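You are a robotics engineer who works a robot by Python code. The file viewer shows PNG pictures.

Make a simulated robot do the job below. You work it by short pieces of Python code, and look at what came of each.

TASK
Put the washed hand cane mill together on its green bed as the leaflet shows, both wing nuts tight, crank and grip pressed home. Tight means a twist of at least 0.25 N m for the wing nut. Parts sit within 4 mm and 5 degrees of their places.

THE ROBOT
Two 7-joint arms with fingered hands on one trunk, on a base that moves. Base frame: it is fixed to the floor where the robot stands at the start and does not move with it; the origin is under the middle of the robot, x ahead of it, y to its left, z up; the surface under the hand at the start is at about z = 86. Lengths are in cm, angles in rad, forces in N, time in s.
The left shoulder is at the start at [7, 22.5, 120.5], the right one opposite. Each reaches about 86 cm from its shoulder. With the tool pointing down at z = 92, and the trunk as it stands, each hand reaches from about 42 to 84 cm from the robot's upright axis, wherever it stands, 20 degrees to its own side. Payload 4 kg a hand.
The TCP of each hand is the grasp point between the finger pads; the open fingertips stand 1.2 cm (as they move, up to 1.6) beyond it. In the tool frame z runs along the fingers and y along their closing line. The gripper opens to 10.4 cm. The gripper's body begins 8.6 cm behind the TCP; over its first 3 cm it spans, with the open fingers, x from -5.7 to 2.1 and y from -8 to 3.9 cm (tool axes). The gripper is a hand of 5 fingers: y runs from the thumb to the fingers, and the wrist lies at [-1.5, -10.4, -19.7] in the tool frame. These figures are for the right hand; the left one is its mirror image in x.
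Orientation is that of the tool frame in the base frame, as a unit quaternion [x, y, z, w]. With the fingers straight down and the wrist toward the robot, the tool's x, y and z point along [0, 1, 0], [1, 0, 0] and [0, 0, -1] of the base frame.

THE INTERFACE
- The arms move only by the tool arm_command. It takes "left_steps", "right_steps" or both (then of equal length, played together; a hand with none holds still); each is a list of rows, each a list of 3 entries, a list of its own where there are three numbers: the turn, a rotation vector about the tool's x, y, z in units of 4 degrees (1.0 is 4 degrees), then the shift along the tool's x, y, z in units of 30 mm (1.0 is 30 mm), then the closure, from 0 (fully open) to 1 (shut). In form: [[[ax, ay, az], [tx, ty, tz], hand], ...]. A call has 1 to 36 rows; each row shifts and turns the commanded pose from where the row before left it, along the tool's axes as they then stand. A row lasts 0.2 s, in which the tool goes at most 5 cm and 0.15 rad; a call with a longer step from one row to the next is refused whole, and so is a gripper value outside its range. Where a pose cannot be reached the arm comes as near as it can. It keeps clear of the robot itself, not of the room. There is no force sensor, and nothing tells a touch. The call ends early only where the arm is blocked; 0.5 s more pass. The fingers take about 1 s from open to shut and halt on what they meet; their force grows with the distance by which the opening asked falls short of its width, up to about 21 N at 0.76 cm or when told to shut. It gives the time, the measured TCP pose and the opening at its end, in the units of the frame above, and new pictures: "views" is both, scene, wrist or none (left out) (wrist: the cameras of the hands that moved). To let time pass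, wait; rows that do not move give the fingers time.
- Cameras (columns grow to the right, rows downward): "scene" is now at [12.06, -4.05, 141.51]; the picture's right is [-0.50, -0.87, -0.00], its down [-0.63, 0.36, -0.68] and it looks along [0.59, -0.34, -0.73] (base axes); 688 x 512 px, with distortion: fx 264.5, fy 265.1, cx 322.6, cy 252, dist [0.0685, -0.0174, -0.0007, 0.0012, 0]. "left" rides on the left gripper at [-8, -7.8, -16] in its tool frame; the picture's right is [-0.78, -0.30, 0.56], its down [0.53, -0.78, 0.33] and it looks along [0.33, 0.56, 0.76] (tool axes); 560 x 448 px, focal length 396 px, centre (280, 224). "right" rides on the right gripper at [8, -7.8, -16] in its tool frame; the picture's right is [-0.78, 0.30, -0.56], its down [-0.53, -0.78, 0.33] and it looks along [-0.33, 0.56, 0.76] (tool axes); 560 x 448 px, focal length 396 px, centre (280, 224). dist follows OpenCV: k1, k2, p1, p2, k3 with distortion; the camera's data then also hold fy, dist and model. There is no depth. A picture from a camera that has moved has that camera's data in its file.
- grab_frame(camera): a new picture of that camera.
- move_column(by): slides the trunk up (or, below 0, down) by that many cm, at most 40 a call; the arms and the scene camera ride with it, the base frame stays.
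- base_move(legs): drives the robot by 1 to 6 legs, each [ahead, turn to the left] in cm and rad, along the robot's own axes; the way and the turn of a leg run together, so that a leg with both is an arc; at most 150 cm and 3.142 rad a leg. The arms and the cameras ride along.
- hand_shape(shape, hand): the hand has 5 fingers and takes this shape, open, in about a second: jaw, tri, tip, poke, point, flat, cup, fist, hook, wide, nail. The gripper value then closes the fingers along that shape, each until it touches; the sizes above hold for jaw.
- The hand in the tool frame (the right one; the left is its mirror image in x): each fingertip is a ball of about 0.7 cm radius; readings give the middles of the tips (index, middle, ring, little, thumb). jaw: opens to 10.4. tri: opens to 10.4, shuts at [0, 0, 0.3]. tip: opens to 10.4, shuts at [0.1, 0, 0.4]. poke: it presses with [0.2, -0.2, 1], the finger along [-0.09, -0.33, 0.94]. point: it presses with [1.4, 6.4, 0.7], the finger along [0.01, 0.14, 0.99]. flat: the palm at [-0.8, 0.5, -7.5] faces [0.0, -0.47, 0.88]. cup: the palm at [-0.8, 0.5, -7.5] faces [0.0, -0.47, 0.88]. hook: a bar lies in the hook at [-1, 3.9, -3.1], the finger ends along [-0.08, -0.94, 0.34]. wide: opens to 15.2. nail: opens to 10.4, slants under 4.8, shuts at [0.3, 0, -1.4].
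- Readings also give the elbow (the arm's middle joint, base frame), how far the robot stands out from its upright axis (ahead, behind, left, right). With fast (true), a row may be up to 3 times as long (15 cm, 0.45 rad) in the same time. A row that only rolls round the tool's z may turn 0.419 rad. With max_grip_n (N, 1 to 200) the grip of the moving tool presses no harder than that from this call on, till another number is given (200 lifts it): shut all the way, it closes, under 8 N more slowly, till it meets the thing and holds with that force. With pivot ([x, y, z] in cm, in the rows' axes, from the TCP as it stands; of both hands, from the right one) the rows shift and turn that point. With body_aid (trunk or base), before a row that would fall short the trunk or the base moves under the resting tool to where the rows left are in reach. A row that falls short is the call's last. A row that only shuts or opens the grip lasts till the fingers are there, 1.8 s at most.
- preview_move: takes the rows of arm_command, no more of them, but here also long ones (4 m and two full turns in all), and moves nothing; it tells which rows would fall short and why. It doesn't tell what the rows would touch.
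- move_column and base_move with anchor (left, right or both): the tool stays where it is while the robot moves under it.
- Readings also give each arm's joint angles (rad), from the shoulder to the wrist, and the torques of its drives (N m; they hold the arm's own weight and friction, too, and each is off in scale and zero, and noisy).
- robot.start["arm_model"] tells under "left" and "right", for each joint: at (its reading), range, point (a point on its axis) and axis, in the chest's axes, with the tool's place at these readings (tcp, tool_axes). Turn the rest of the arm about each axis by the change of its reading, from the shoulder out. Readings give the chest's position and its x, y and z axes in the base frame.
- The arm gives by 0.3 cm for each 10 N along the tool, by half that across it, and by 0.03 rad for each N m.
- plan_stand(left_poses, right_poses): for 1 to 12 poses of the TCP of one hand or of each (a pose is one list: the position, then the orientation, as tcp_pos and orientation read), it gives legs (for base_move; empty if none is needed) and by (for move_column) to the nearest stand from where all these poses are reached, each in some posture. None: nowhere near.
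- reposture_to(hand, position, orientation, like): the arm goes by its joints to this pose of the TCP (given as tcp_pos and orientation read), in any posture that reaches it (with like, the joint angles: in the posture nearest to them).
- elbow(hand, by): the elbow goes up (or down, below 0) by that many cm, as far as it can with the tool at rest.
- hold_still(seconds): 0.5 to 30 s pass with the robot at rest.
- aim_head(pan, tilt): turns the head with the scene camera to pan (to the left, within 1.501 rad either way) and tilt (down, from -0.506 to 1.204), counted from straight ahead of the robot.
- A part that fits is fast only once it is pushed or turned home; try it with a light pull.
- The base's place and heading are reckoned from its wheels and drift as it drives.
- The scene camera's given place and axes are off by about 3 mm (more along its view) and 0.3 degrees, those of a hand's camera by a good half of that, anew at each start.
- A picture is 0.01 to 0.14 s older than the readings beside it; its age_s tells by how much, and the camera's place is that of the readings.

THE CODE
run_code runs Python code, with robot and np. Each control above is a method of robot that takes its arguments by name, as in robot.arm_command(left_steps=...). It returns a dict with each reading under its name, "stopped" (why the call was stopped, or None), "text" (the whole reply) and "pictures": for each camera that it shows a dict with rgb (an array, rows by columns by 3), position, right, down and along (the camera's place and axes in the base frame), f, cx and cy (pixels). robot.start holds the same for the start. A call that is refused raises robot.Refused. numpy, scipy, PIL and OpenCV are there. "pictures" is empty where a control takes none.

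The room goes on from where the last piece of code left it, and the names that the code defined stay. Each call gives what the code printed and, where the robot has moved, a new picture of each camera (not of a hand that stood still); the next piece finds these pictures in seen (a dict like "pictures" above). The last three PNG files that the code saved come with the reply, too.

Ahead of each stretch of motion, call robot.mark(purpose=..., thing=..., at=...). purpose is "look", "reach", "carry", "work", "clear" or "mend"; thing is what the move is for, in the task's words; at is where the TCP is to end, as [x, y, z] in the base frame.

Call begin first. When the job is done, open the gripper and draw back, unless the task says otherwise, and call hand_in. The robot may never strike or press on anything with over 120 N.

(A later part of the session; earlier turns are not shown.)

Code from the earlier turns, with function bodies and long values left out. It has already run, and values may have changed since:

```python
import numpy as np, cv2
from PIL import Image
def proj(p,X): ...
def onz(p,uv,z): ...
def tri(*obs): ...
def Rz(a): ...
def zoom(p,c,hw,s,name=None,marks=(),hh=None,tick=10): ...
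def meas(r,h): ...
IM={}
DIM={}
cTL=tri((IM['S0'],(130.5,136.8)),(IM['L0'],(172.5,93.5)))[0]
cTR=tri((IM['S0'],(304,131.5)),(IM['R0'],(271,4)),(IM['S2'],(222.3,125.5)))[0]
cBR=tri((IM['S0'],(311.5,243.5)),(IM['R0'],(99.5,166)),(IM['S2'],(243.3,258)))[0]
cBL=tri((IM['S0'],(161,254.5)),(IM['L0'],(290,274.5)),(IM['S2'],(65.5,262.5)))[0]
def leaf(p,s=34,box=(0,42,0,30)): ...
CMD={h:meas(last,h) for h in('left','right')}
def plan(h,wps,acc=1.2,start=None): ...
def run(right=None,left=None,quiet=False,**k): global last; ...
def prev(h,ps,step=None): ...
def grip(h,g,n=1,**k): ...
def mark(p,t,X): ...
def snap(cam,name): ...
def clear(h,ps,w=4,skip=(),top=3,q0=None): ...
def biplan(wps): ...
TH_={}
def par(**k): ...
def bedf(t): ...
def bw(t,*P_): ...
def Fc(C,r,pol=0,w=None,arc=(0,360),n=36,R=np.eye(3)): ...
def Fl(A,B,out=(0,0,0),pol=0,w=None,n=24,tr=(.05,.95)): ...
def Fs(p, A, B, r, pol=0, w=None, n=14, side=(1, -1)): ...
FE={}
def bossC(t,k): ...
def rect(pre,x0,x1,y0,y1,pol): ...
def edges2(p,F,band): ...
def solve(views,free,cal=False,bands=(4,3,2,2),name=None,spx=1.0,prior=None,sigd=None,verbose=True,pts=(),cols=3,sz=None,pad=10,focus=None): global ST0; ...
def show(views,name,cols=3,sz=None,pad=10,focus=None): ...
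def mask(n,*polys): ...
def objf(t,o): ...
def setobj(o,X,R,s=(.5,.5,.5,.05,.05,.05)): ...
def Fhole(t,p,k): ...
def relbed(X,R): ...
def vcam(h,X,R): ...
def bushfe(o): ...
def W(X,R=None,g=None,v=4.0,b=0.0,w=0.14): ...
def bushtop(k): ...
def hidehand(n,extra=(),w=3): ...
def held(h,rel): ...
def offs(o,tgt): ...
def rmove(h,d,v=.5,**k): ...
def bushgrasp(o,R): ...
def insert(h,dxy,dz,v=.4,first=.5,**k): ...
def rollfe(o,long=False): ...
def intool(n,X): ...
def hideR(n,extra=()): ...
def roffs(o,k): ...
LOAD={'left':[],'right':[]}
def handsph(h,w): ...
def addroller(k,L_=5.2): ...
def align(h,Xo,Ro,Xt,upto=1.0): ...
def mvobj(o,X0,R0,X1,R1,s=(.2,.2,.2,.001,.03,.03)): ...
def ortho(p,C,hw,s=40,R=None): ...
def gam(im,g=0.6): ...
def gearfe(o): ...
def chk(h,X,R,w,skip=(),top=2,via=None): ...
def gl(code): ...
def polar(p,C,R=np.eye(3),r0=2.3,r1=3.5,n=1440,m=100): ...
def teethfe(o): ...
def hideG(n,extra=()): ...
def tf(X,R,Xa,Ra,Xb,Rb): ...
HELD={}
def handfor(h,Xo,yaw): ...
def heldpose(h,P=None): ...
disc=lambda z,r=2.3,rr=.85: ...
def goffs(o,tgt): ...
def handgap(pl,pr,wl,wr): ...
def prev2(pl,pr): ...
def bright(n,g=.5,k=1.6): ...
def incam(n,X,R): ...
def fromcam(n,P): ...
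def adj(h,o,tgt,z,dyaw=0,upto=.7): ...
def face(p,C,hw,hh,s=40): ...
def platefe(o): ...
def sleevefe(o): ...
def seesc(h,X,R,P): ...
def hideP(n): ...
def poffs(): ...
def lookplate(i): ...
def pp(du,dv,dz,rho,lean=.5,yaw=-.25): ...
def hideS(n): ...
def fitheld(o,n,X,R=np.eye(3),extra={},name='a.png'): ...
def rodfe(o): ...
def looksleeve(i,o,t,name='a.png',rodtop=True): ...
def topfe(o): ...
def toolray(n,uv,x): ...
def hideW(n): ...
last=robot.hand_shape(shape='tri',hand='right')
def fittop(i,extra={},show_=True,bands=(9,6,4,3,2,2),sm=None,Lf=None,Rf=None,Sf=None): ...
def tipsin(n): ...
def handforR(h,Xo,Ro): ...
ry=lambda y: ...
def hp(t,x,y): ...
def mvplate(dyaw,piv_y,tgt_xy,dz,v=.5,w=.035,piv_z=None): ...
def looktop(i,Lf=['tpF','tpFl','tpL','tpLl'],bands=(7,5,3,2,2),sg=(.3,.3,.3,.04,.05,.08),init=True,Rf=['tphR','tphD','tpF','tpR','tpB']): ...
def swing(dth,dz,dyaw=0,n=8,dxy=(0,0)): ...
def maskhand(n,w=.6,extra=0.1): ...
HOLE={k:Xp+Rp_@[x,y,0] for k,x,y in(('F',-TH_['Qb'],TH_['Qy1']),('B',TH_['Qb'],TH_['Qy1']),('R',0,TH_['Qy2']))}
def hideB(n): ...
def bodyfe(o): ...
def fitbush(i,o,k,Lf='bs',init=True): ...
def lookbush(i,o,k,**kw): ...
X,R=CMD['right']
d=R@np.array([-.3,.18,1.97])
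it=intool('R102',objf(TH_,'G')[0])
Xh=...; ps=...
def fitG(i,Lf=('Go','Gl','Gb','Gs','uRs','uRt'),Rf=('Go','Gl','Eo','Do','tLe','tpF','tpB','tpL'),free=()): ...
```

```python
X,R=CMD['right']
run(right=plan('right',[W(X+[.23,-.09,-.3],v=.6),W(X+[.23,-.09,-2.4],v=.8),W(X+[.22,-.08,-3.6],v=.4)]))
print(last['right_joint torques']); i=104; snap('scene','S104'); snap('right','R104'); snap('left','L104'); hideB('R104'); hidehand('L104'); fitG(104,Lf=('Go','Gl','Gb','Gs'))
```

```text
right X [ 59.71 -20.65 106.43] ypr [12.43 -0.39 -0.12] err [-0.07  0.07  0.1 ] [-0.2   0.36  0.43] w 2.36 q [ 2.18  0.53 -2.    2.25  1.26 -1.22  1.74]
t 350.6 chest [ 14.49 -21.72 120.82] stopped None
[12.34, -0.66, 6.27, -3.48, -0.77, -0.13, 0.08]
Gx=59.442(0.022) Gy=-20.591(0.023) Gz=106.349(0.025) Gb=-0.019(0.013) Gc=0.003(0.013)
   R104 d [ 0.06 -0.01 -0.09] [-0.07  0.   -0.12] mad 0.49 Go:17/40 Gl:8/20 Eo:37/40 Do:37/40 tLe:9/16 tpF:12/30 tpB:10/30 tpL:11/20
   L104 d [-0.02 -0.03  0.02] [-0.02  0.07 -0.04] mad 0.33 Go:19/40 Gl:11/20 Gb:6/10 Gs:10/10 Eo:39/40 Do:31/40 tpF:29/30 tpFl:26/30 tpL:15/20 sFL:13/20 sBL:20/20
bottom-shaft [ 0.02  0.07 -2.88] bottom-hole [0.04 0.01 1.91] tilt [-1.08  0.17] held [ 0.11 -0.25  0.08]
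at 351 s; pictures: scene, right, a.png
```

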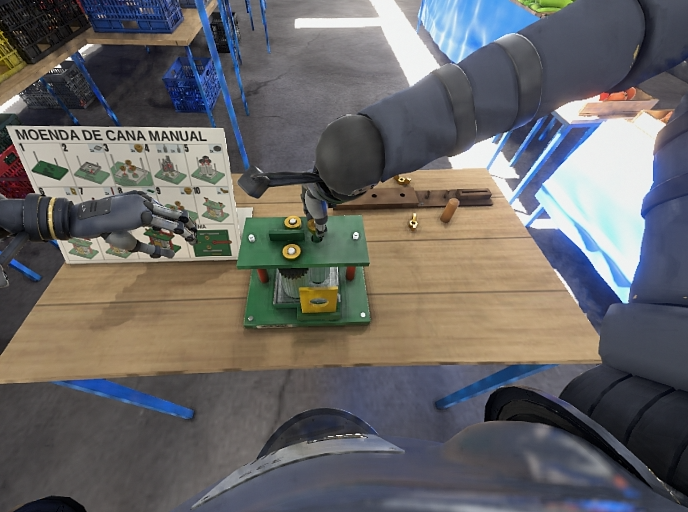

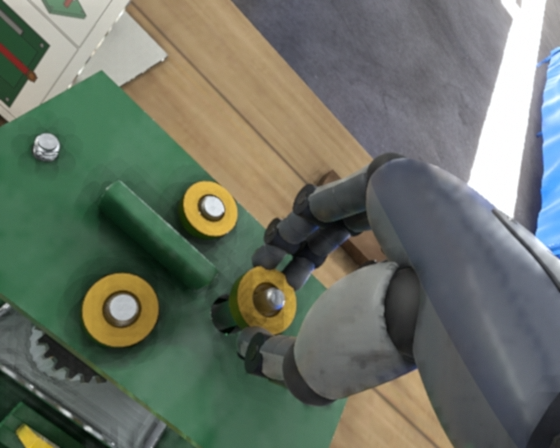

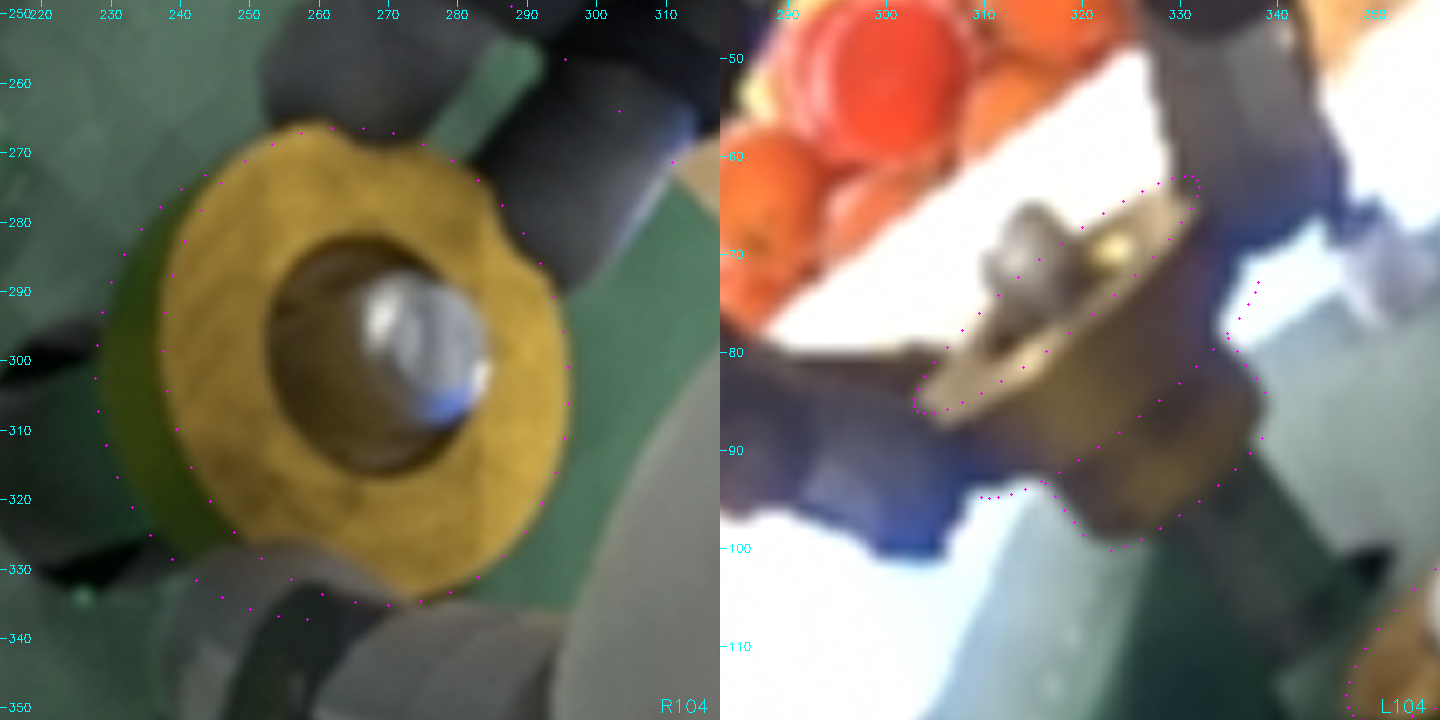

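```python
X,R=CMD['right']
run(right=plan('right',[W(X+[-.02,0,-1.5],v=.7),W(X+[-.02,0,-2.6],v=.35)]))
print(last['right_joint torques']); snap('scene','S105'); snap('right','R105'); snap('left','L105'); hideB('R105'); hidehand('L105'); fitG(105,Lf=('Go',))
```

```text
right X [ 59.72 -20.75 103.87] ypr [12.43 -0.41  0.04] err [-0.04 -0.03  0.14] [-0.05  0.41  0.43] w 2.29 q [ 2.13  0.51 -2.04  2.27  1.16 -1.21  1.8 ]
t 352.2 chest [ 14.54 -21.77 120.95] stopped None
[13.06, -0.55, 6.07, -2.81, -0.69, -0.25, 0.05]
Gx=59.479(0.023) Gy=-20.611(0.021) Gz=103.653(0.031) Gb=-0.041(0.017) Gc=-0.031(0.015)
   R105 d [-0.09  0.11 -0.11] [ 0.06  0.12 -0.15] mad 0.53 Go:18/40 Gl:13/20 Eo:29/40 Do:38/40 tLe:7/16 tpF:8/30 tpB:11/30 tpL:10/20
   L105 d [-0.01 -0.03  0.01] [-0.04  0.05 -0.1 ] mad 0.28 Go:26/40 Eo:39/40 Do:28/40 tpF:27/30 tpFl:25/30 tpL:15/20 sFL:10/20 sBL:20/20
bottom-shaft [ 0.1  -0.02 -5.57] bottom-hole [ 0.12 -0.08 -0.78] tilt [-2.34 -1.79] held [ 0.19 -0.21  0.22]
at 352 s; pictures: scene, right, a.png
```

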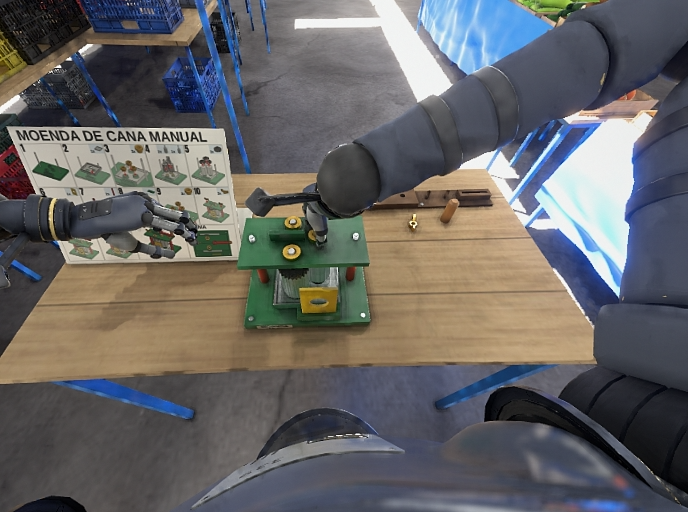

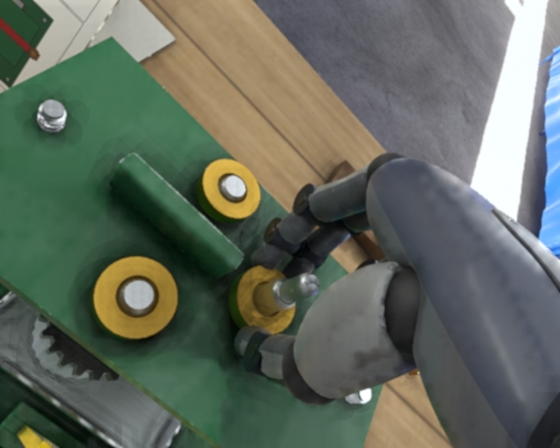

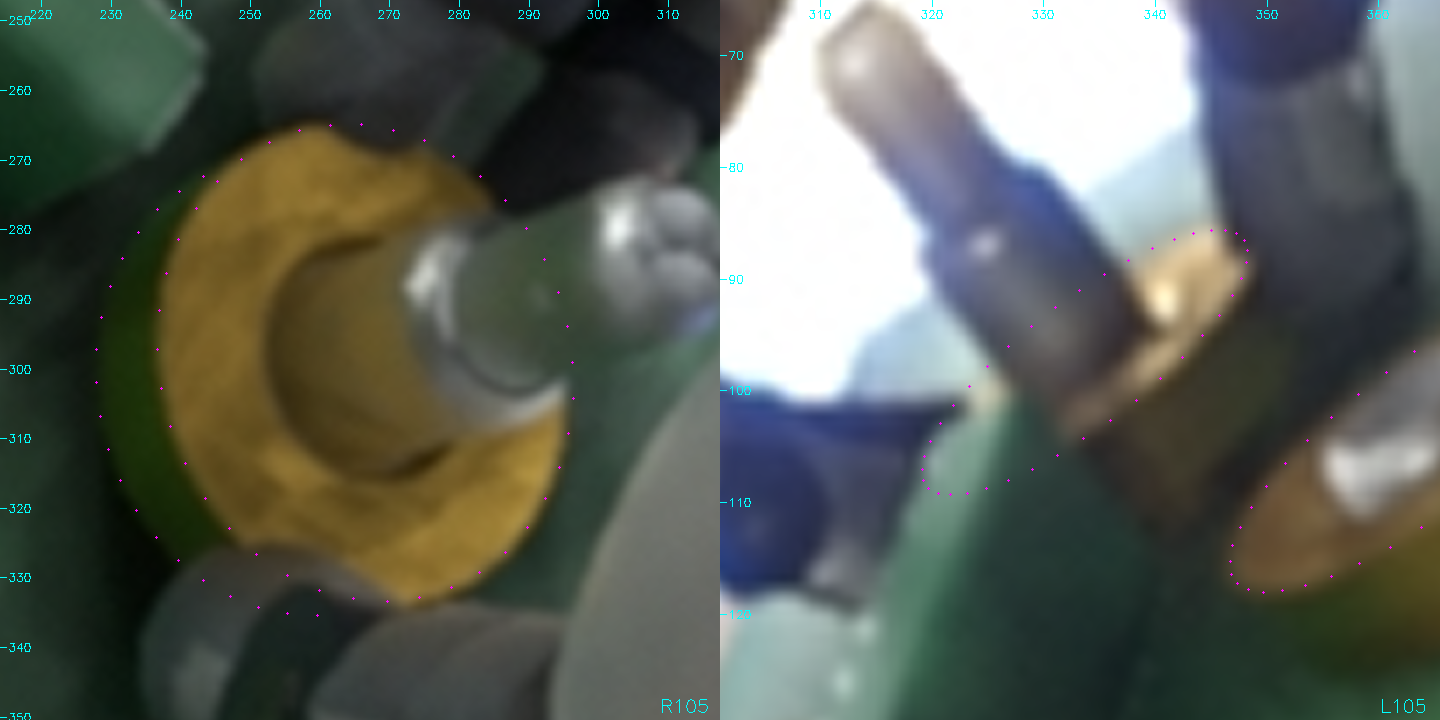

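```python
n1=np.array([77.0,-47.4,87.0]); n2=np.array([96,-46,87.0])
def best(X,pref='RL',top=12):
    out=[]
    for n,p in IM.items():
        if n[0] not in pref or not n[1:].isdigit(): continue
        d=X-p['position']; z=d@p['along']
        if z<5: continue
        uv=proj(p,X[None])[0]
        if 20<uv[0]<540 and 20<uv[1]<428: out.append((round(z,1),n,uv.round().astype(int).tolist(),int(np.degrees(np.arcsin(-d[2]/np.linalg.norm(d)))),int(np.degrees(np.arctan2(d[1],d[0])))))
    return sorted(out)[:top]
def sheet(X,names,hw=3.6,sz=300,cols=4,name='a.png',marks=None,g=0.8):
    T=[]
    for n in names:
        p=IM[n]; z=(X-p['position'])@p['along']; c=proj(p,X[None])[0]; h=hw*p['f']/z
        h=int(round(h)); im=zoom(gam(p['rgb'],g),c,h,sz/2/h,marks=marks(p) if marks else ()); im=cv2.resize(im,(sz,sz)); cv2.putText(im,n,(sz-45,sz-8),0,.5,(0,255,255),1); T.append(im)
    while len(T)%cols: T.append(np.zeros_like(T[0]))
    Image.fromarray(np.vstack([np.hstack(T[i:i+cols]) for i in range(0,len(T),cols)])).save(name)
b1=best(n1,top=16); print(b1); b2=best(n2,top=12); print(b2)
sheet(n1,[b[1] for b in b1],name='a.png'); sheet(n2,[b[1] for b in b2],name='b.png')
```

```text
[(np.float64(24.0), 'R44', [119, 36], 47, 52), (np.float64(26.8), 'R74', [325, 66], 33, -9), (np.float64(26.8), 'R75', [325, 66], 33, -9), (np.float64(28.1), 'R78', [295, 67], 35, -6), (np.float64(28.2), 'R76', [311, 81], 35, -9), (np.float64(28.2), 'R77', [294, 71], 36, -6), (np.float64(29.5), 'R79', [282, 83], 38, -6), (np.float64(32.5), 'R80', [254, 110], 43, -6), (np.float64(33.0), 'R73', [269, 130], 43, -10), (np.float64(34.5), 'R81', [248, 139], 44, 0), (np.float64(34.5), 'R82', [248, 138], 44, 0), (np.float64(35.1), 'R96', [421, 86], 26, 55), (np.float64(37.8), 'R91', [483, 155], 24, 42), (np.float64(47.8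), 'L54', [326, 41], 40, -51), (np.float64(48.0), 'R105', [419, 357], 37, -51), (np.float64(49.3), 'L53', [332, 50], 41, -51)]
[(np.float64(21.7), 'R102', [364, 389], 45, -57), (np.float64(23.4), 'R101', [343, 390], 48, -57), (np.float64(30.1), 'R63', [130, 128], 54, 23), (np.float64(31.2), 'R69', [183, 182], 56, 6), (np.float64(32.7), 'R39', [278, 417], 56, -18), (np.float64(32.8), 'R40', [279, 416], 56, -18), (np.float64(33.2), 'R35', [258, 263], 55, -11), (np.float64(33.2), 'R38', [280, 419], 56, -19), (np.float64(36.9), 'R64', [104, 179], 61, 23), (np.float64(37.0), 'R31', [375, 353], 43, -54), (np.float64(37.7), 'R32', [367, 353], 44, -53), (np.float64(43.6), 'R96', [537, 170], 19, 37)]
at 352 s; pictures: a.png, b.png
```

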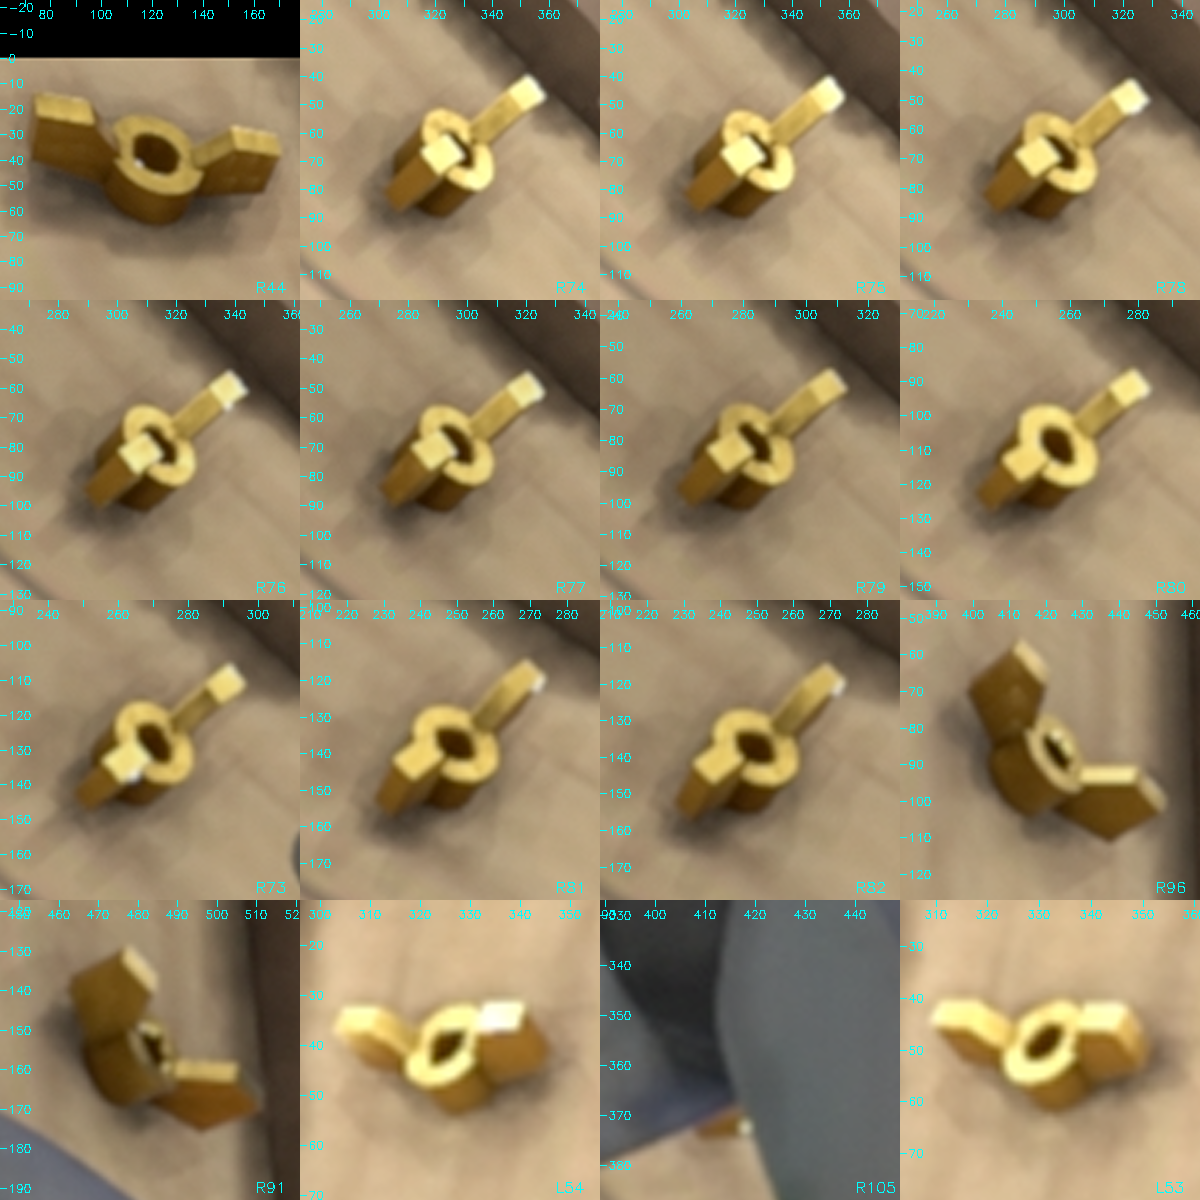

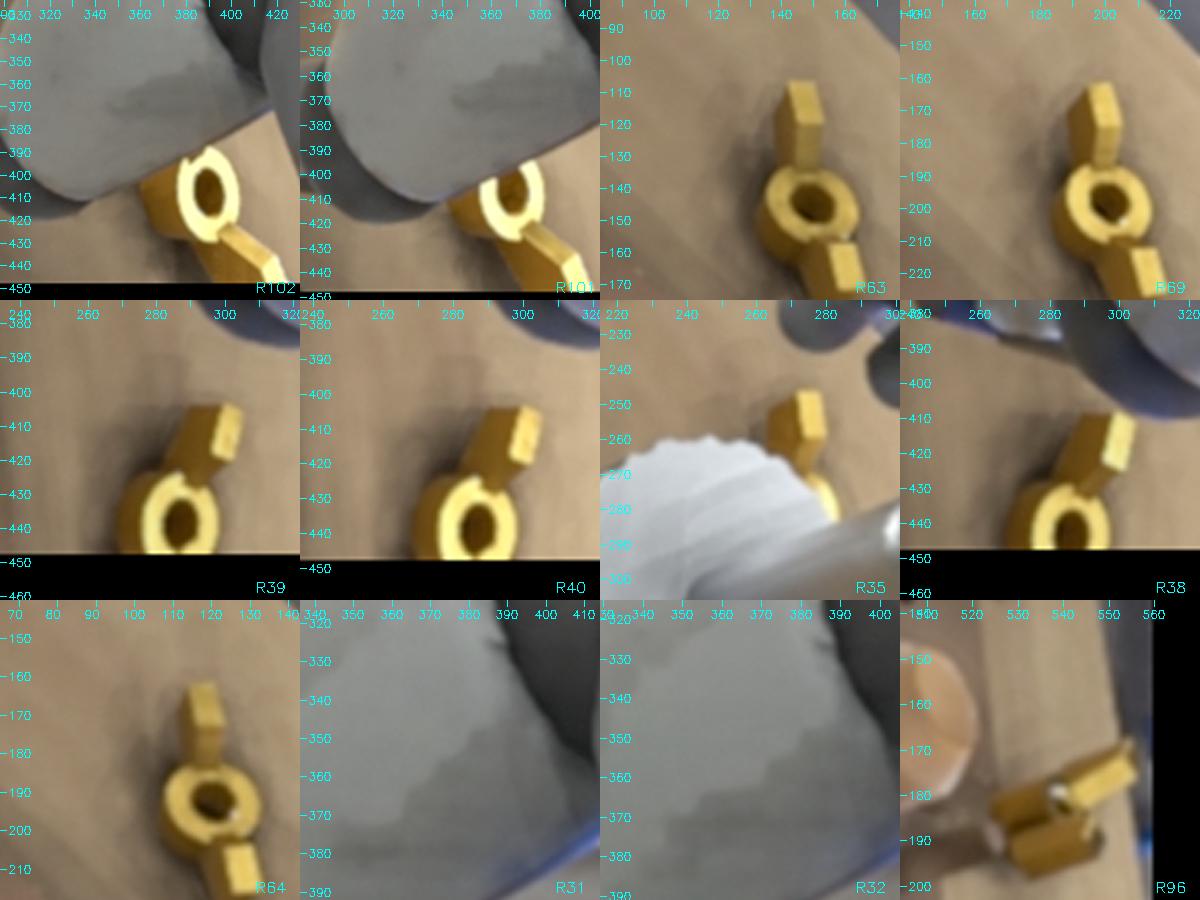

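```python
print(sorted(set(k for k in TH_)))
sheet(n1+[0,0,.2],['R44','R96','R91','R73','L53','R81'],sz=480,cols=3,hw=3.3,name='a.png')
```

```text
['Aa', 'Ab', 'Ac', 'Ax', 'Ay', 'Az', 'Ba', 'Bb', 'Bc', 'Bx', 'By', 'Bz', 'Ca', 'Cb', 'Cc', 'Cx', 'Cy', 'Cz', 'Da', 'Db', 'Dc', 'Dx', 'Dy', 'Dz', 'Ea', 'Eb', 'Ec', 'Ex', 'Ey', 'Ez', 'GH', 'Ga', 'Gb', 'Gc', 'Gh', 'Gq', 'Gr', 'Gt', 'Gx', 'Gy', 'Gz', 'PH', 'Pc', 'Pr', 'Pt', 'Pw', 'Qa', 'Qb', 'Qe', 'Qh', 'Qr', 'Qs', 'Qt', 'Qw', 'Qx', 'Qy', 'Qy0', 'Qy1', 'Qy2', 'RL', 'Rb', 'Rh', 'Rl', 'Rr', 'Rs', 'SH', 'Si', 'Sr', 'Ta', 'Tb', 'Tc', 'Te', 'Tr', 'Tt', 'Tx', 'Ty', 'Tz', 'Ue', 'Ve', 'bh', 'bx', 'bxx', 'by', 'by1', 'by2', 'byaw', 'bz', 'fH', 'fb', 'fh', 'fi', 'fpa', 'fpb', 'fpc', 'fpx', 'fpy', 'fpz', 'fr', 'gAa', 'gAb', 'gAc', 'gAx', 'gAy', 'gAz', 'gBa', 'gBb', 'gBc', 'gBx', 'gBy', 'gBz', 'gCa', 'gCb', 'gCc', 'gCx', 'gCy', 'gCz', 'hx0', 'hx1', 'hy', 'ix0', 'ix1', 'iy0', 'iy1', 'kx0', 'kx1', 'ky0', 'ky1', 'kz', 'r1a', 'r1b', 'r1c', 'r1x', 'r1y', 'r1z', 'r2a', 'r2b', 'r2c', 'r2x', 'r2y', 'r2z', 'r3a', 'r3b', 'r3c', 'r3x', 'r3y', 'r3z', 'ri', 'ro', 'rr', 'ry', 's1a', 's1b', 's1c', 's1x', 's1y', 's1z', 's2a', 's2b', 's2c', 's2x', 's2y', 's2z', 'sx0', 'sx1', 'sy', 'sz', 'tLa', 'tLb', 'tLc', 'tLx', 'tLy', 'tLz', 'tRa', 'tRb', 'tRc', 'tRx', 'tRy', 'tRz', 'tpa', 'tpb', 'tpc', 'tpx', 'tpy', 'tpz', 'uBa', 'uBb', 'uBc', 'uBx', 'uBy', 'uBz', 'uFa', 'uFb', 'uFc', 'uFx', 'uFy', 'uFz', 'uRa', 'uRb', 'uRc', 'uRx', 'uRy', 'uRz']
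at 352 s; pictures: a.png
```

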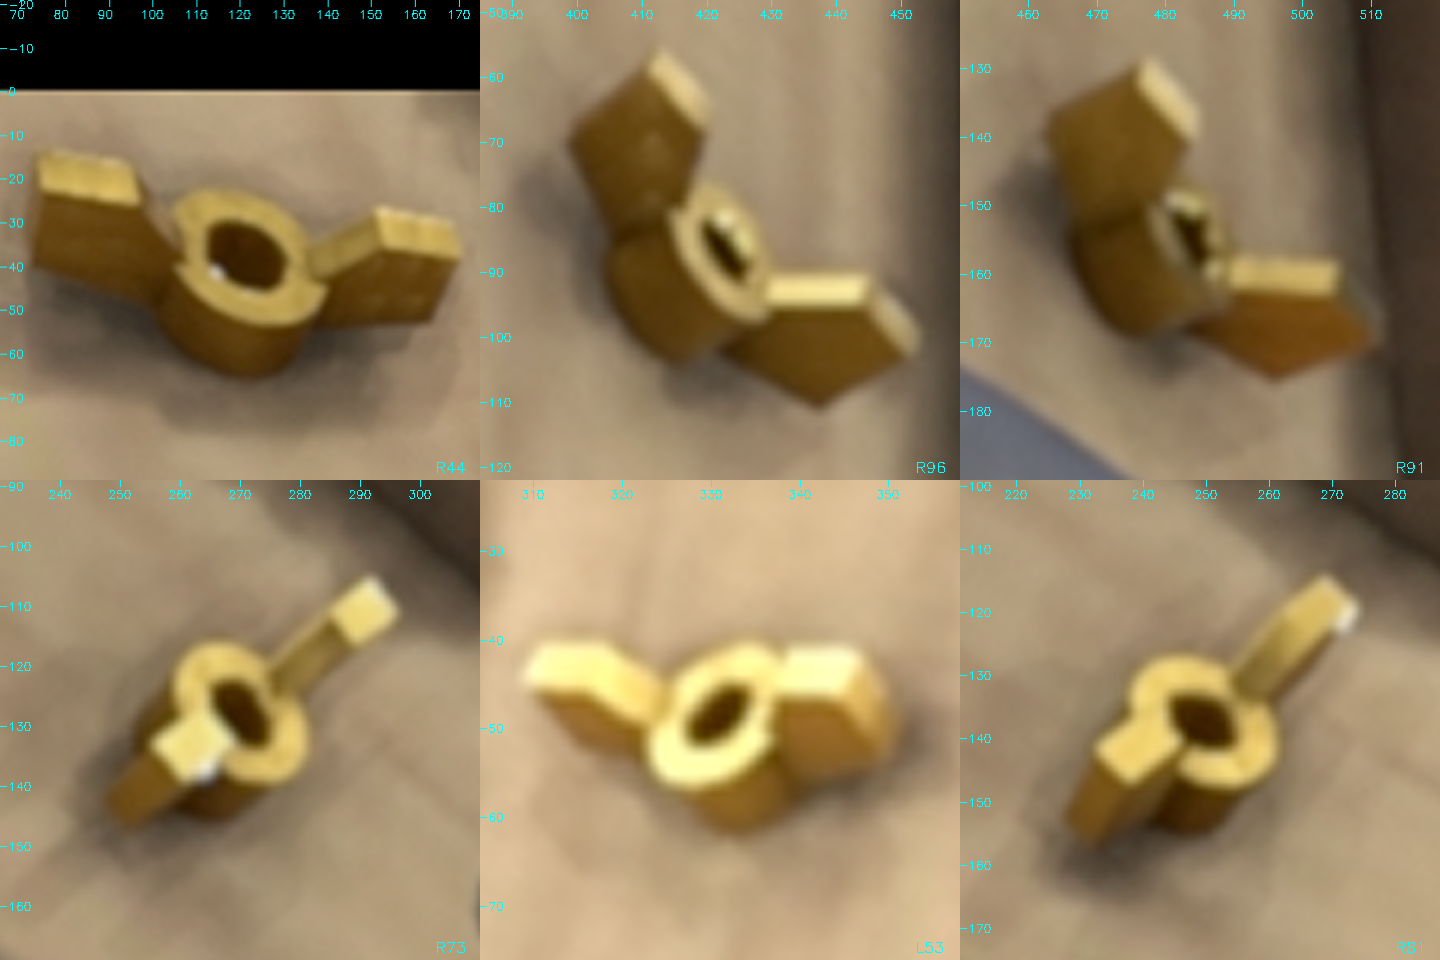

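```python
par(Nr=(1.02,.1),Nh=(1.3,.2),Ni=(.52,.1),Nt=(.3,.1),Nx0=(.8,.2),Nx1=(1.7,.3),Nz1=(1.2,.3),Nx2=(2.7,.3),Nz2=(1.2,.3),Nx3=(2.5,.3),Nz3=(-.1,.3),Nz4=(-.9,.3))
def nutF(o):
    def P(t,x,y,z): X,R=objf(t,o); return X+R@np.array([x,y,z])
    def near(t,p): X,R=objf(t,o); return 1 if (p['position']-X)@R[:,1]>0 else -1
    def cat(L): return tuple(np.vstack([a[k] for a in L]) for k in range(3))+(0,None)
    def top(t,p):
        X,R=objf(t,o); return cat([Fc(X,t['Nr'],arc=(a+25,a+155),n=12,R=R) for a in (0,180)])
    def bot(t,p):
        X,R=objf(t,o); d=R.T@(p['position']-X); a=np.degrees(np.arctan2(d[1],d[0])); return Fc(X-R[:,2]*t['Nh'],t['Nr'],arc=(a-55,a+55),n=12,R=R)
    FE[o+'o']=top; FE[o+'b']=bot; FE[o+'i']=lambda t,p:Fc(objf(t,o)[0],t['Ni'],n=16,R=objf(t,o)[1])
    def wt(t,p):
        L=[]
        for s in (1,-1):
            A,B,C,D=[P(t,s*t['Nx%d'%k],y*t['Nt'],t['Nz%d'%k]) for k,y in((1,1),(2,1),(2,-1),(1,-1))]
            L+=[Fl(A,B,n=5,tr=(.2,.8)),Fl(D,C,n=5,tr=(.2,.8)),Fl(B,C,n=3,tr=(.3,.7))]
        return cat(L)
    def wn(t,p):
        y=near(t,p)*t['Nt']; L=[]
        for s in (1,-1):
            V=[P(t,s*t['Nx0'],y,0),P(t,s*t['Nx1'],y,t['Nz1']),P(t,s*t['Nx2'],y,t['Nz2']),P(t,s*t['Nx3'],y,t['Nz3']),P(t,s*1.0,y,t['Nz4'])]
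            L+=[Fl(V[0],V[1],n=6,tr=(.3,.9)),Fl(V[2],V[3],n=6,tr=(.15,.85)),Fl(V[3],V[4],n=6,tr=(.1,.8))]
        return cat(L)
    FE[o+'t']=wt; FE[o+'w']=wn
    return P
Pn1=nutF('n1'); Pn2=nutF('n2')
setobj('n1',np.array([77.0,-47.4,87.2]),np.eye(3),s=(.5,.5,.3,.3,.001,.001))
pts=[]
def vtx(o,s,k,y): return lambda t:objf(t,o)[0]+objf(t,o)[1]@np.array([s*t['Nx%d'%k],y*t['Nt'],t['Nz%d'%k]])
for n,L in {'R44':[(-1,1,(97,26)),(-1,2,(74.5,22)),(-1,3,(72.5,39.5)),(1,1,(151,35)),(1,2,(170,38)),(1,3,(163.5,52.5))],'R96':[(-1,2,(411,58.5)),(-1,1,(419,68)),(-1,3,(398.5,68.5)),(1,1,(444,94.5)),(1,2,(452,104)),(1,3,(437,111))]}.items():
    for s,k,uv in L: pts.append((n,vtx('n1',s,k,-1),uv,.7))
for n,uv in {'R44':(121.5,37.5),'R96':(422.5,86.5),'R73':(270,127.5),'R81':(249.5,137),'L53':(330.5,48.5)}.items(): pts.append((n,lambda t:objf(t,'n1')[0],uv,.7))
pts+=[('R73',vtx('n1',1,2,1),(292,105),1),('R73',vtx('n1',1,2,-1),(296,111),1),('R73',vtx('n1',-1,2,1),(255.5,132),1),('R73',vtx('n1',-1,2,-1),(261.5,139.5),1)]
NP=['Nr','Nh','Ni','Nt','Nx0','Nx1','Nz1','Nx2','Nz2','Nx3','Nz3','Nz4']
sv={n:DIM.get(n,np.zeros(6)).copy() for n in ['R44','R96','R91','R73','L53','R81']}
solve({n:[] for n in ['R44','R96','R73','L53','R81']},['n1x','n1y','n1z','n1a']+NP,bands=(4,4),pts=pts)
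F_=['n1o','n1b','n1i','n1t','n1w']
solve({'R44':F_,'R96':F_,'R91':F_,'R73':['n1o','n1i','n1t'],'L53':['n1o','n1i','n1t','n1b'],'R81':['n1o','n1i','n1t']},['n1x','n1y','n1z','n1a']+NP,bands=(3,2,2,1.5),name='a.png',pad=5)
```

```text
n1x=77.080(0.073) n1y=-47.530(0.056) n1z=87.081(0.081) n1a=-0.251(0.007) Nr=1.020(0.100) Nh=1.300(0.200) Ni=0.520(0.100) Nt=0.332(0.032) Nx0=0.800(0.200) Nx1=1.561(0.024) Nz1=1.032(0.051) Nx2=2.710(0.024) Nz2=1.050(0.047) Nx3=2.665(0.027) Nz3=-0.358(0.053) Nz4=-0.900(0.300)
   R44 d [ 0.03 -0.06 -0.05] [-0.07 -0.   -0.04] mad 0.28 
   R96 d [-0.01  0.02  0.03] [0.04 0.03 0.01] mad 0.57 
   R73 d [-0.04  0.02  0.  ] [0.03 0.05 0.01] mad 0.27 
   L53 d [-0.01 -0.02 -0.01] [-0.03  0.01  0.01] mad 0.19 
   R81 d [0.02 0.02 0.01] [ 0.03 -0.03 -0.  ] mad 0.31 
n1x=77.054(0.064) n1y=-47.499(0.049) n1z=87.088(0.065) n1a=-0.249(0.004) Nr=1.069(0.009) Nh=1.247(0.022) Ni=0.490(0.013) Nt=0.333(0.009) Nx0=0.775(0.059) Nx1=1.593(0.046) Nz1=1.032(0.029) Nx2=2.725(0.019) Nz2=1.044(0.021) Nx3=2.668(0.036) Nz3=-0.414(0.040) Nz4=-0.948(0.046)
   R44 d [-0.01 -0.07 -0.06] [-0.1   0.02 -0.02] mad 0.20 n1o:24/24 n1b:10/12 n1i:7/16 n1t:25/26 n1w:33/36
   R96 d [-0.03  0.    0.01] [0.01 0.04 0.01] mad 0.18 n1o:19/24 n1b:12/12 n1i:11/16 n1t:26/26 n1w:31/36
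   R91 d [0.02 0.07 0.  ] [ 0.1  -0.02 -0.08] mad 0.24 n1o:13/24 n1b:12/12 n1i:8/16 n1t:25/26 n1w:28/36
   R73 d [-0.06  0.01  0.01] [0.02 0.08 0.02] mad 0.18 n1o:24/24 n1i:16/16 n1t:23/26
   L53 d [-0.02 -0.02 -0.  ] [-0.04  0.03  0.02] mad 0.31 n1o:22/24 n1i:16/16 n1t:26/26 n1b:10/12
   R81 d [0.02 0.02 0.01] [ 0.03 -0.02  0.  ] mad 0.12 n1o:24/24 n1i:16/16 n1t:23/26
at 352 s; pictures: a.png
```

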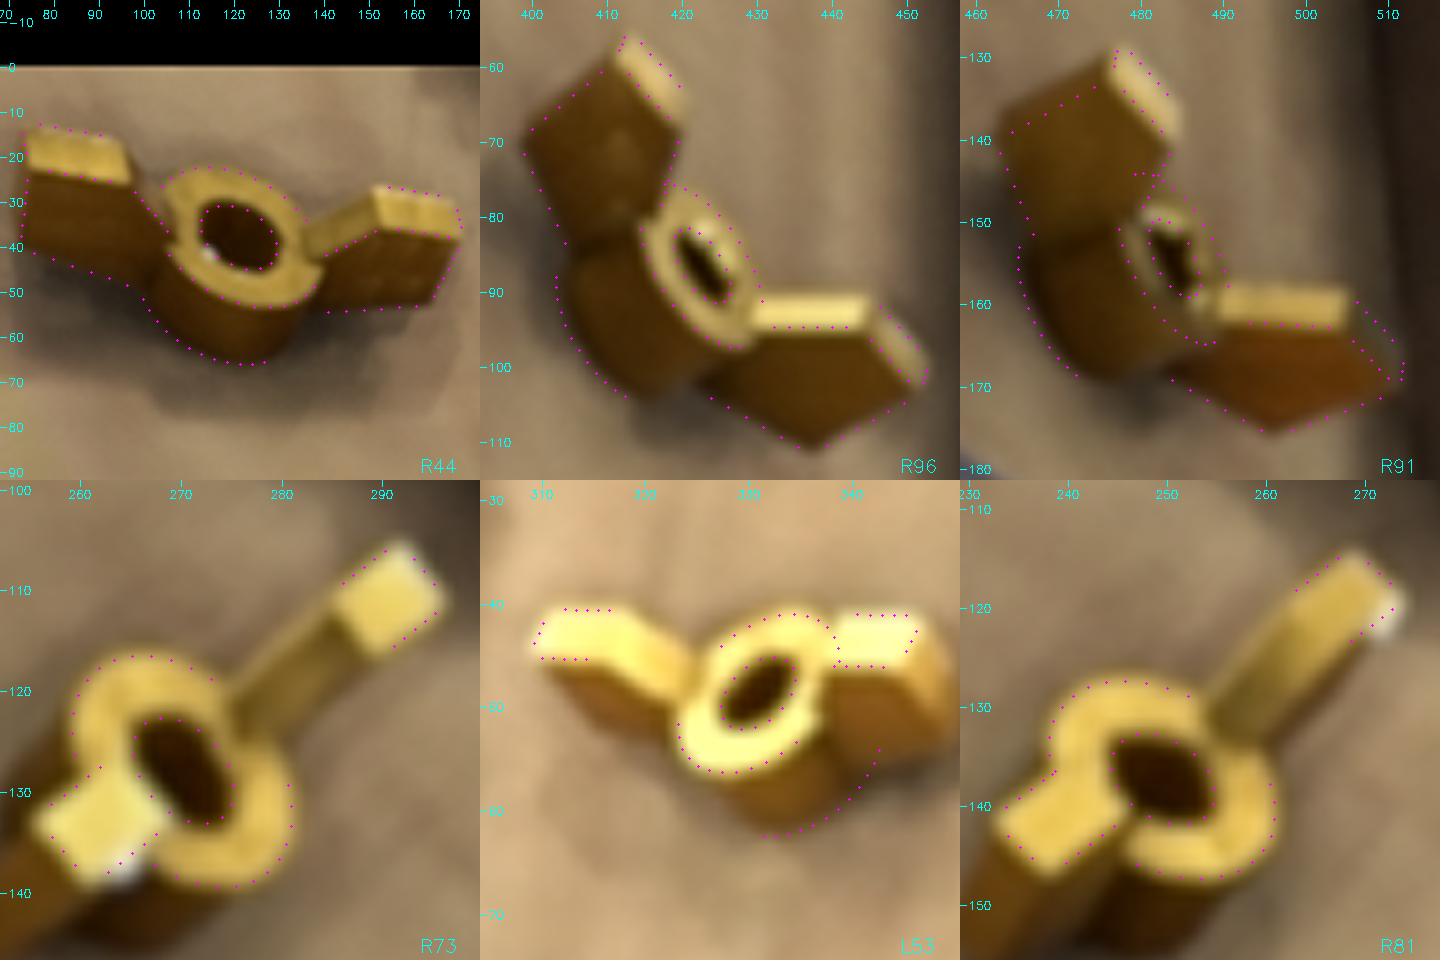

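```python
X2,e=tri((IM['R63'],(150,143)),(IM['R69'],(201,198)),(IM['R39'],(287,438.5)),(IM['R102'],(390,407)),(IM['R101'],(370,407))); print(X2,e)
a=onz(IM['R69'],(200,168),88.13)-X2; an=np.arctan2(a[1],a[0]); print(np.degrees(an))
setobj('n2',X2,Rz(an),s=(.3,.3,.1,.2,.001,.001)); TH_['n2z']=87.09
F_=['n2o','n2i','n2t']
solve({'R63':F_,'R69':F_,'R64':F_,'R39':F_},['n2x','n2y','n2z','n2a'],bands=(4,3,2,2,1.5),name='a.png',pad=5,cols=4)
Image.fromarray(IM['R100']['rgb']).save('c.png')
```

```text
[ 96.05 -47.8   87.41] [[-0.2, -0.4], [0.4, -1.7], [-1.2, 2.7], [1.1, -0.3], [-1.8, -1.0]]
52.817597921216944
n2x=96.139(0.070) n2y=-47.858(0.048) n2z=87.122(0.081) n2a=0.982(0.005)
   R63 d [ 0.04 -0.04  0.01] [-0.03 -0.05 -0.02] mad 0.15 n2o:23/24 n2i:8/16 n2t:26/26
   R69 d [-0.04 -0.01 -0.  ] [-0.01  0.05  0.  ] mad 0.14 n2o:24/24 n2i:14/16 n2t:26/26
   R64 d [-0. -0.  0.] [-0. -0. -0.] mad 0.16 n2o:24/24 n2i:15/16 n2t:26/26
   R39 d [-0.04  0.04 -0.02] [ 0.06  0.06 -0.04] mad 0.17 n2o:16/24 n2i:13/16 n2t:13/26
at 352 s; pictures: a.png, c.png
```

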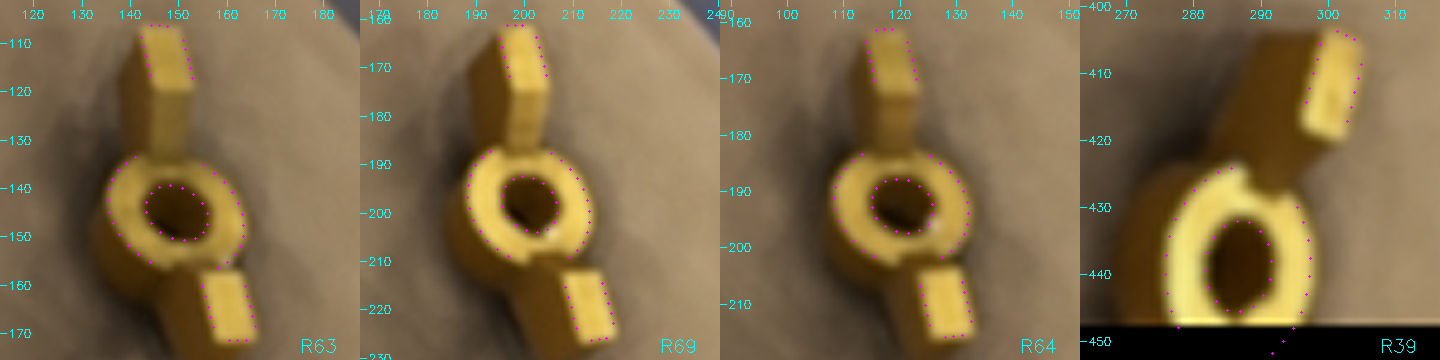

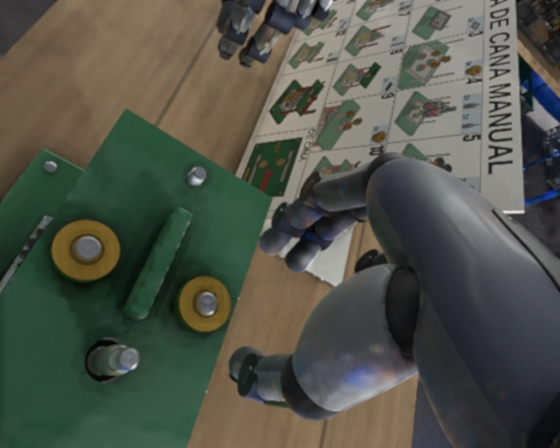

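```python
ex=(cTR+cBR-cTL-cBL); ex/=np.linalg.norm(ex); ey=(cBL+cBR-cTL-cTR); ey-=ex*(ex@ey); ey/=np.linalg.norm(ey); nl=np.cross(ex,ey)
def bestleaf(a,b,top=6):
    X=cTL+a*ex+b*ey; out=[]
    for n,p in IM.items():
        if not n[1:].isdigit(): continue
        d=X-p['position']; z=d@p['along']
        if z<5: continue
        uv=proj(p,X[None])[0]
        if 30<uv[0]<530 and 30<uv[1]<418:
            if n[0] in 'RL':
                q=dict(p); IM['_t']=q; hidehand('_t'); m=IM.pop('_t')['mask']
                if m[int(uv[1]),int(uv[0])]: continue
            out.append((-round(p['f']/z*np.sqrt(abs(d@nl)/np.linalg.norm(d)),1),n))
    return [o[1] for o in sorted(out)[:top]]
rows=[]
for a,b in [(37.5,16.3),(4.5,25.3),(12.7,25.3),(37.5,25.3)]:
    ns=bestleaf(a,b,5); print(a,b,ns); ns=(ns+ns*5)[:5]
    rows.append(np.hstack([leaf(IM[n],30,(a-4.8,a+4.8,b-4.8,b+4.8))[:288,:288] for n in ns]))
Image.fromarray(np.vstack(rows)).save('a.png')
```

```text
37.5 16.3 ['L21', 'L3', 'L9', 'L19', 'R0']
4.5 25.3 ['L0', 'R65', 'R66', 'R67', 'R94']
12.7 25.3 ['L25', 'L0', 'R68', 'R66', 'R67']
37.5 25.3 ['L22', 'L21', 'R34', 'R33', 'L51']
at 352 s; pictures: a.png
```

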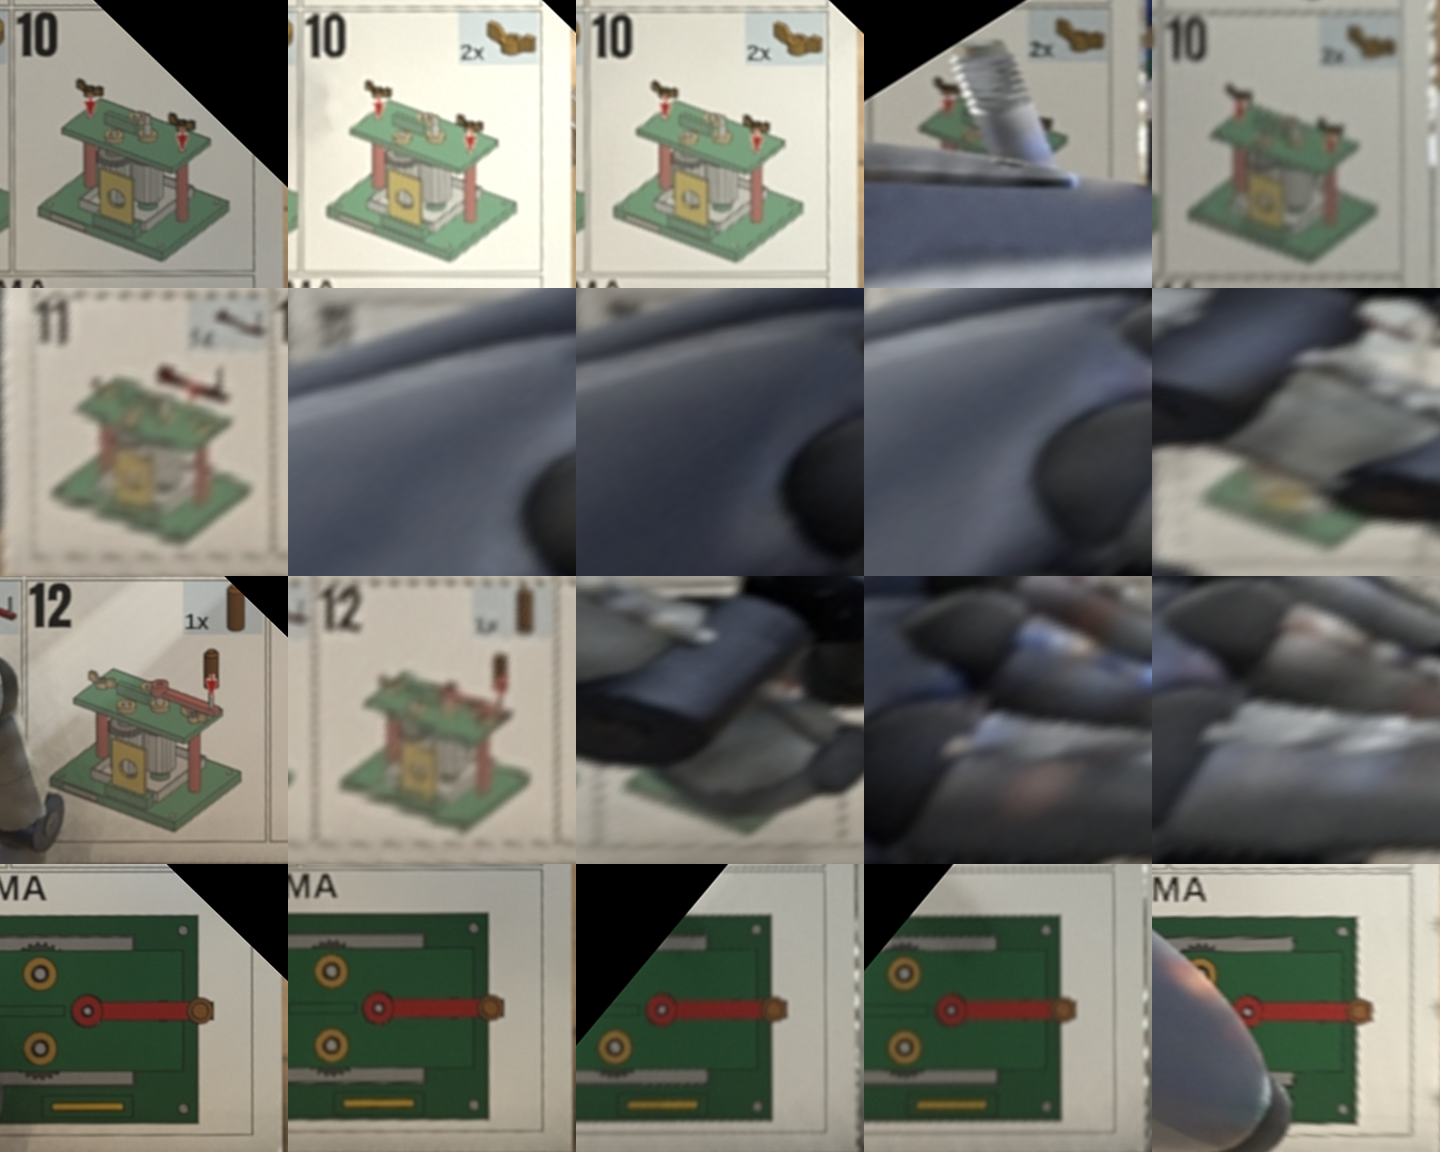

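```python
T0=objf(TH_,'tL')[0]; print(T0, objf(TH_,'tR')[0])
b=best(T0,top=8); print(b)
sheet(T0-[0,0,.7],[x[1] for x in b],hw=1.5,sz=360,name='a.png',marks=lambda p:[proj(p,np.array([T0+[0,0,-z] for z in np.arange(0,2.01,.5)]))],g=1)
```

```text
[ 59.36  -8.18 103.46] [ 59.53 -28.14 103.43]
[(np.float64(11.6), 'R34', [151, 129], 53, 29), (np.float64(13.6), 'R33', [132, 164], 58, 28), (np.float64(15.7), 'R68', [335, 281], 45, 32), (np.float64(16.5), 'R105', [55, 108], 56, 35), (np.float64(18.6), 'R104', [49, 140], 59, 35), (np.float64(19.8), 'R90', [426, 364], 53, 131), (np.float64(20.1), 'R37', [452, 205], 26, 57), (np.float64(20.9), 'R89', [414, 373], 55, 130)]
at 352 s; pictures: a.png
```

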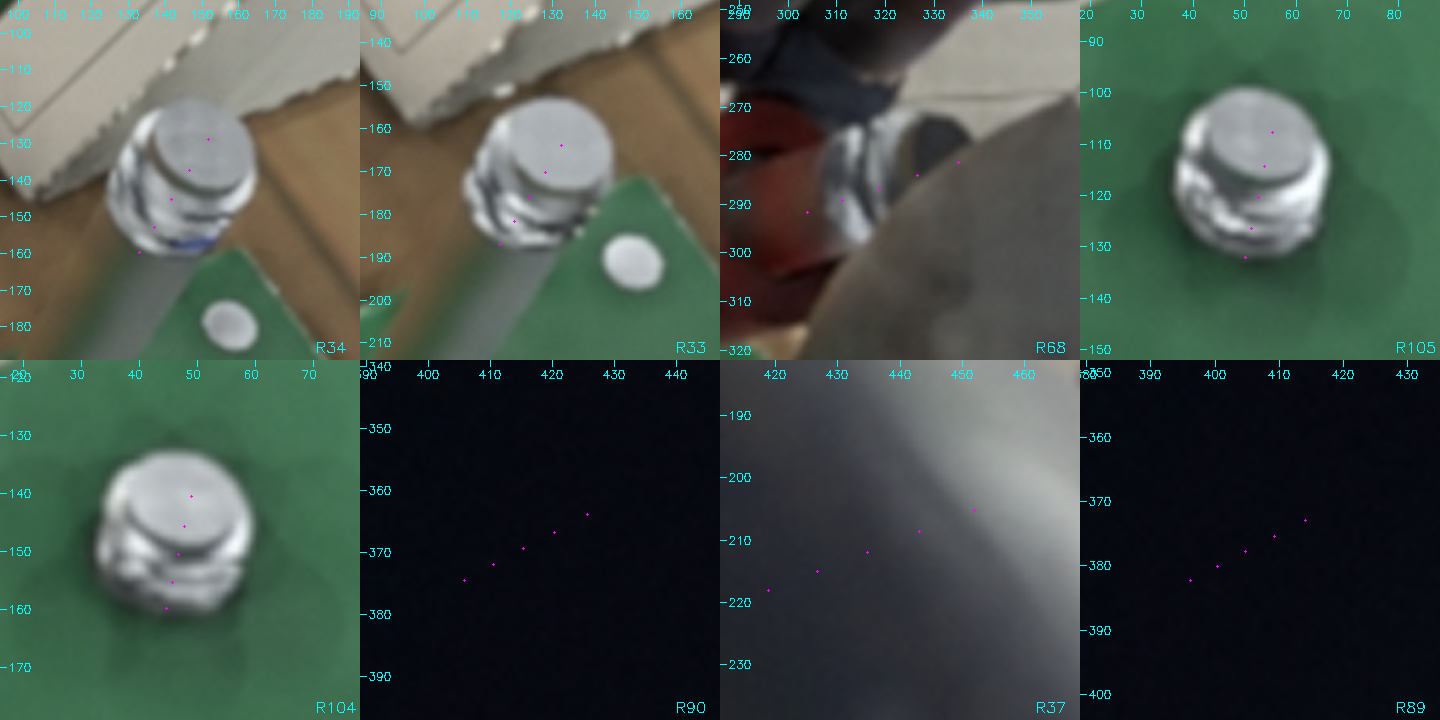

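```python
T1=objf(TH_,'tR')[0]
for T in (T0,T1):
    print([b for b in best(T,pref='LR',top=200) if abs(b[3])<35][:10])
p=IM['L19']; c=proj(p,T0[None])[0]; print(c,(T0-p['position'])@p['along'])
zoom(p,c+[8,14],40,10,'a.png',marks=[proj(p,np.array([T0+[0,0,-z] for z in np.arange(0,2.01,.5)]))])
```

```text
[(np.float64(20.1), 'R37', [452, 205], 26, 57), (np.float64(22.0), 'R36', [417, 220], 32, 58), (np.float64(24.8), 'L32', [269, 91], 12, -40), (np.float64(24.8), 'L33', [269, 91], 12, -40), (np.float64(24.8), 'L34', [269, 91], 12, -40), (np.float64(24.8), 'L41', [269, 91], 12, -40), (np.float64(24.8), 'L42', [269, 91], 12, -40), (np.float64(24.8), 'L43', [269, 91], 12, -40), (np.float64(24.9), 'L31', [269, 92], 12, -39), (np.float64(24.9), 'L35', [270, 92], 12, -40)]
[(np.float64(7.4), 'R20', [526, 77], 0, 59), (np.float64(8.5), 'R19', [408, 144], 17, 60), (np.float64(27.5), 'R9', [136, 103], 31, 98), (np.float64(27.6), 'R10', [136, 104], 31, 98), (np.float64(27.6), 'R11', [137, 104], 31, 98), (np.float64(27.6), 'R12', [137, 104], 31, 98), (np.float64(27.6), 'R13', [137, 104], 31, 98), (np.float64(27.6), 'R14', [137, 103], 31, 98), (np.float64(27.6), 'R15', [137, 104], 31, 98), (np.float64(42.9), 'L56', [348, 66], 13, -70)]
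[  3.44 190.83] 19.586363574282508
at 352 s; pictures: a.png
```

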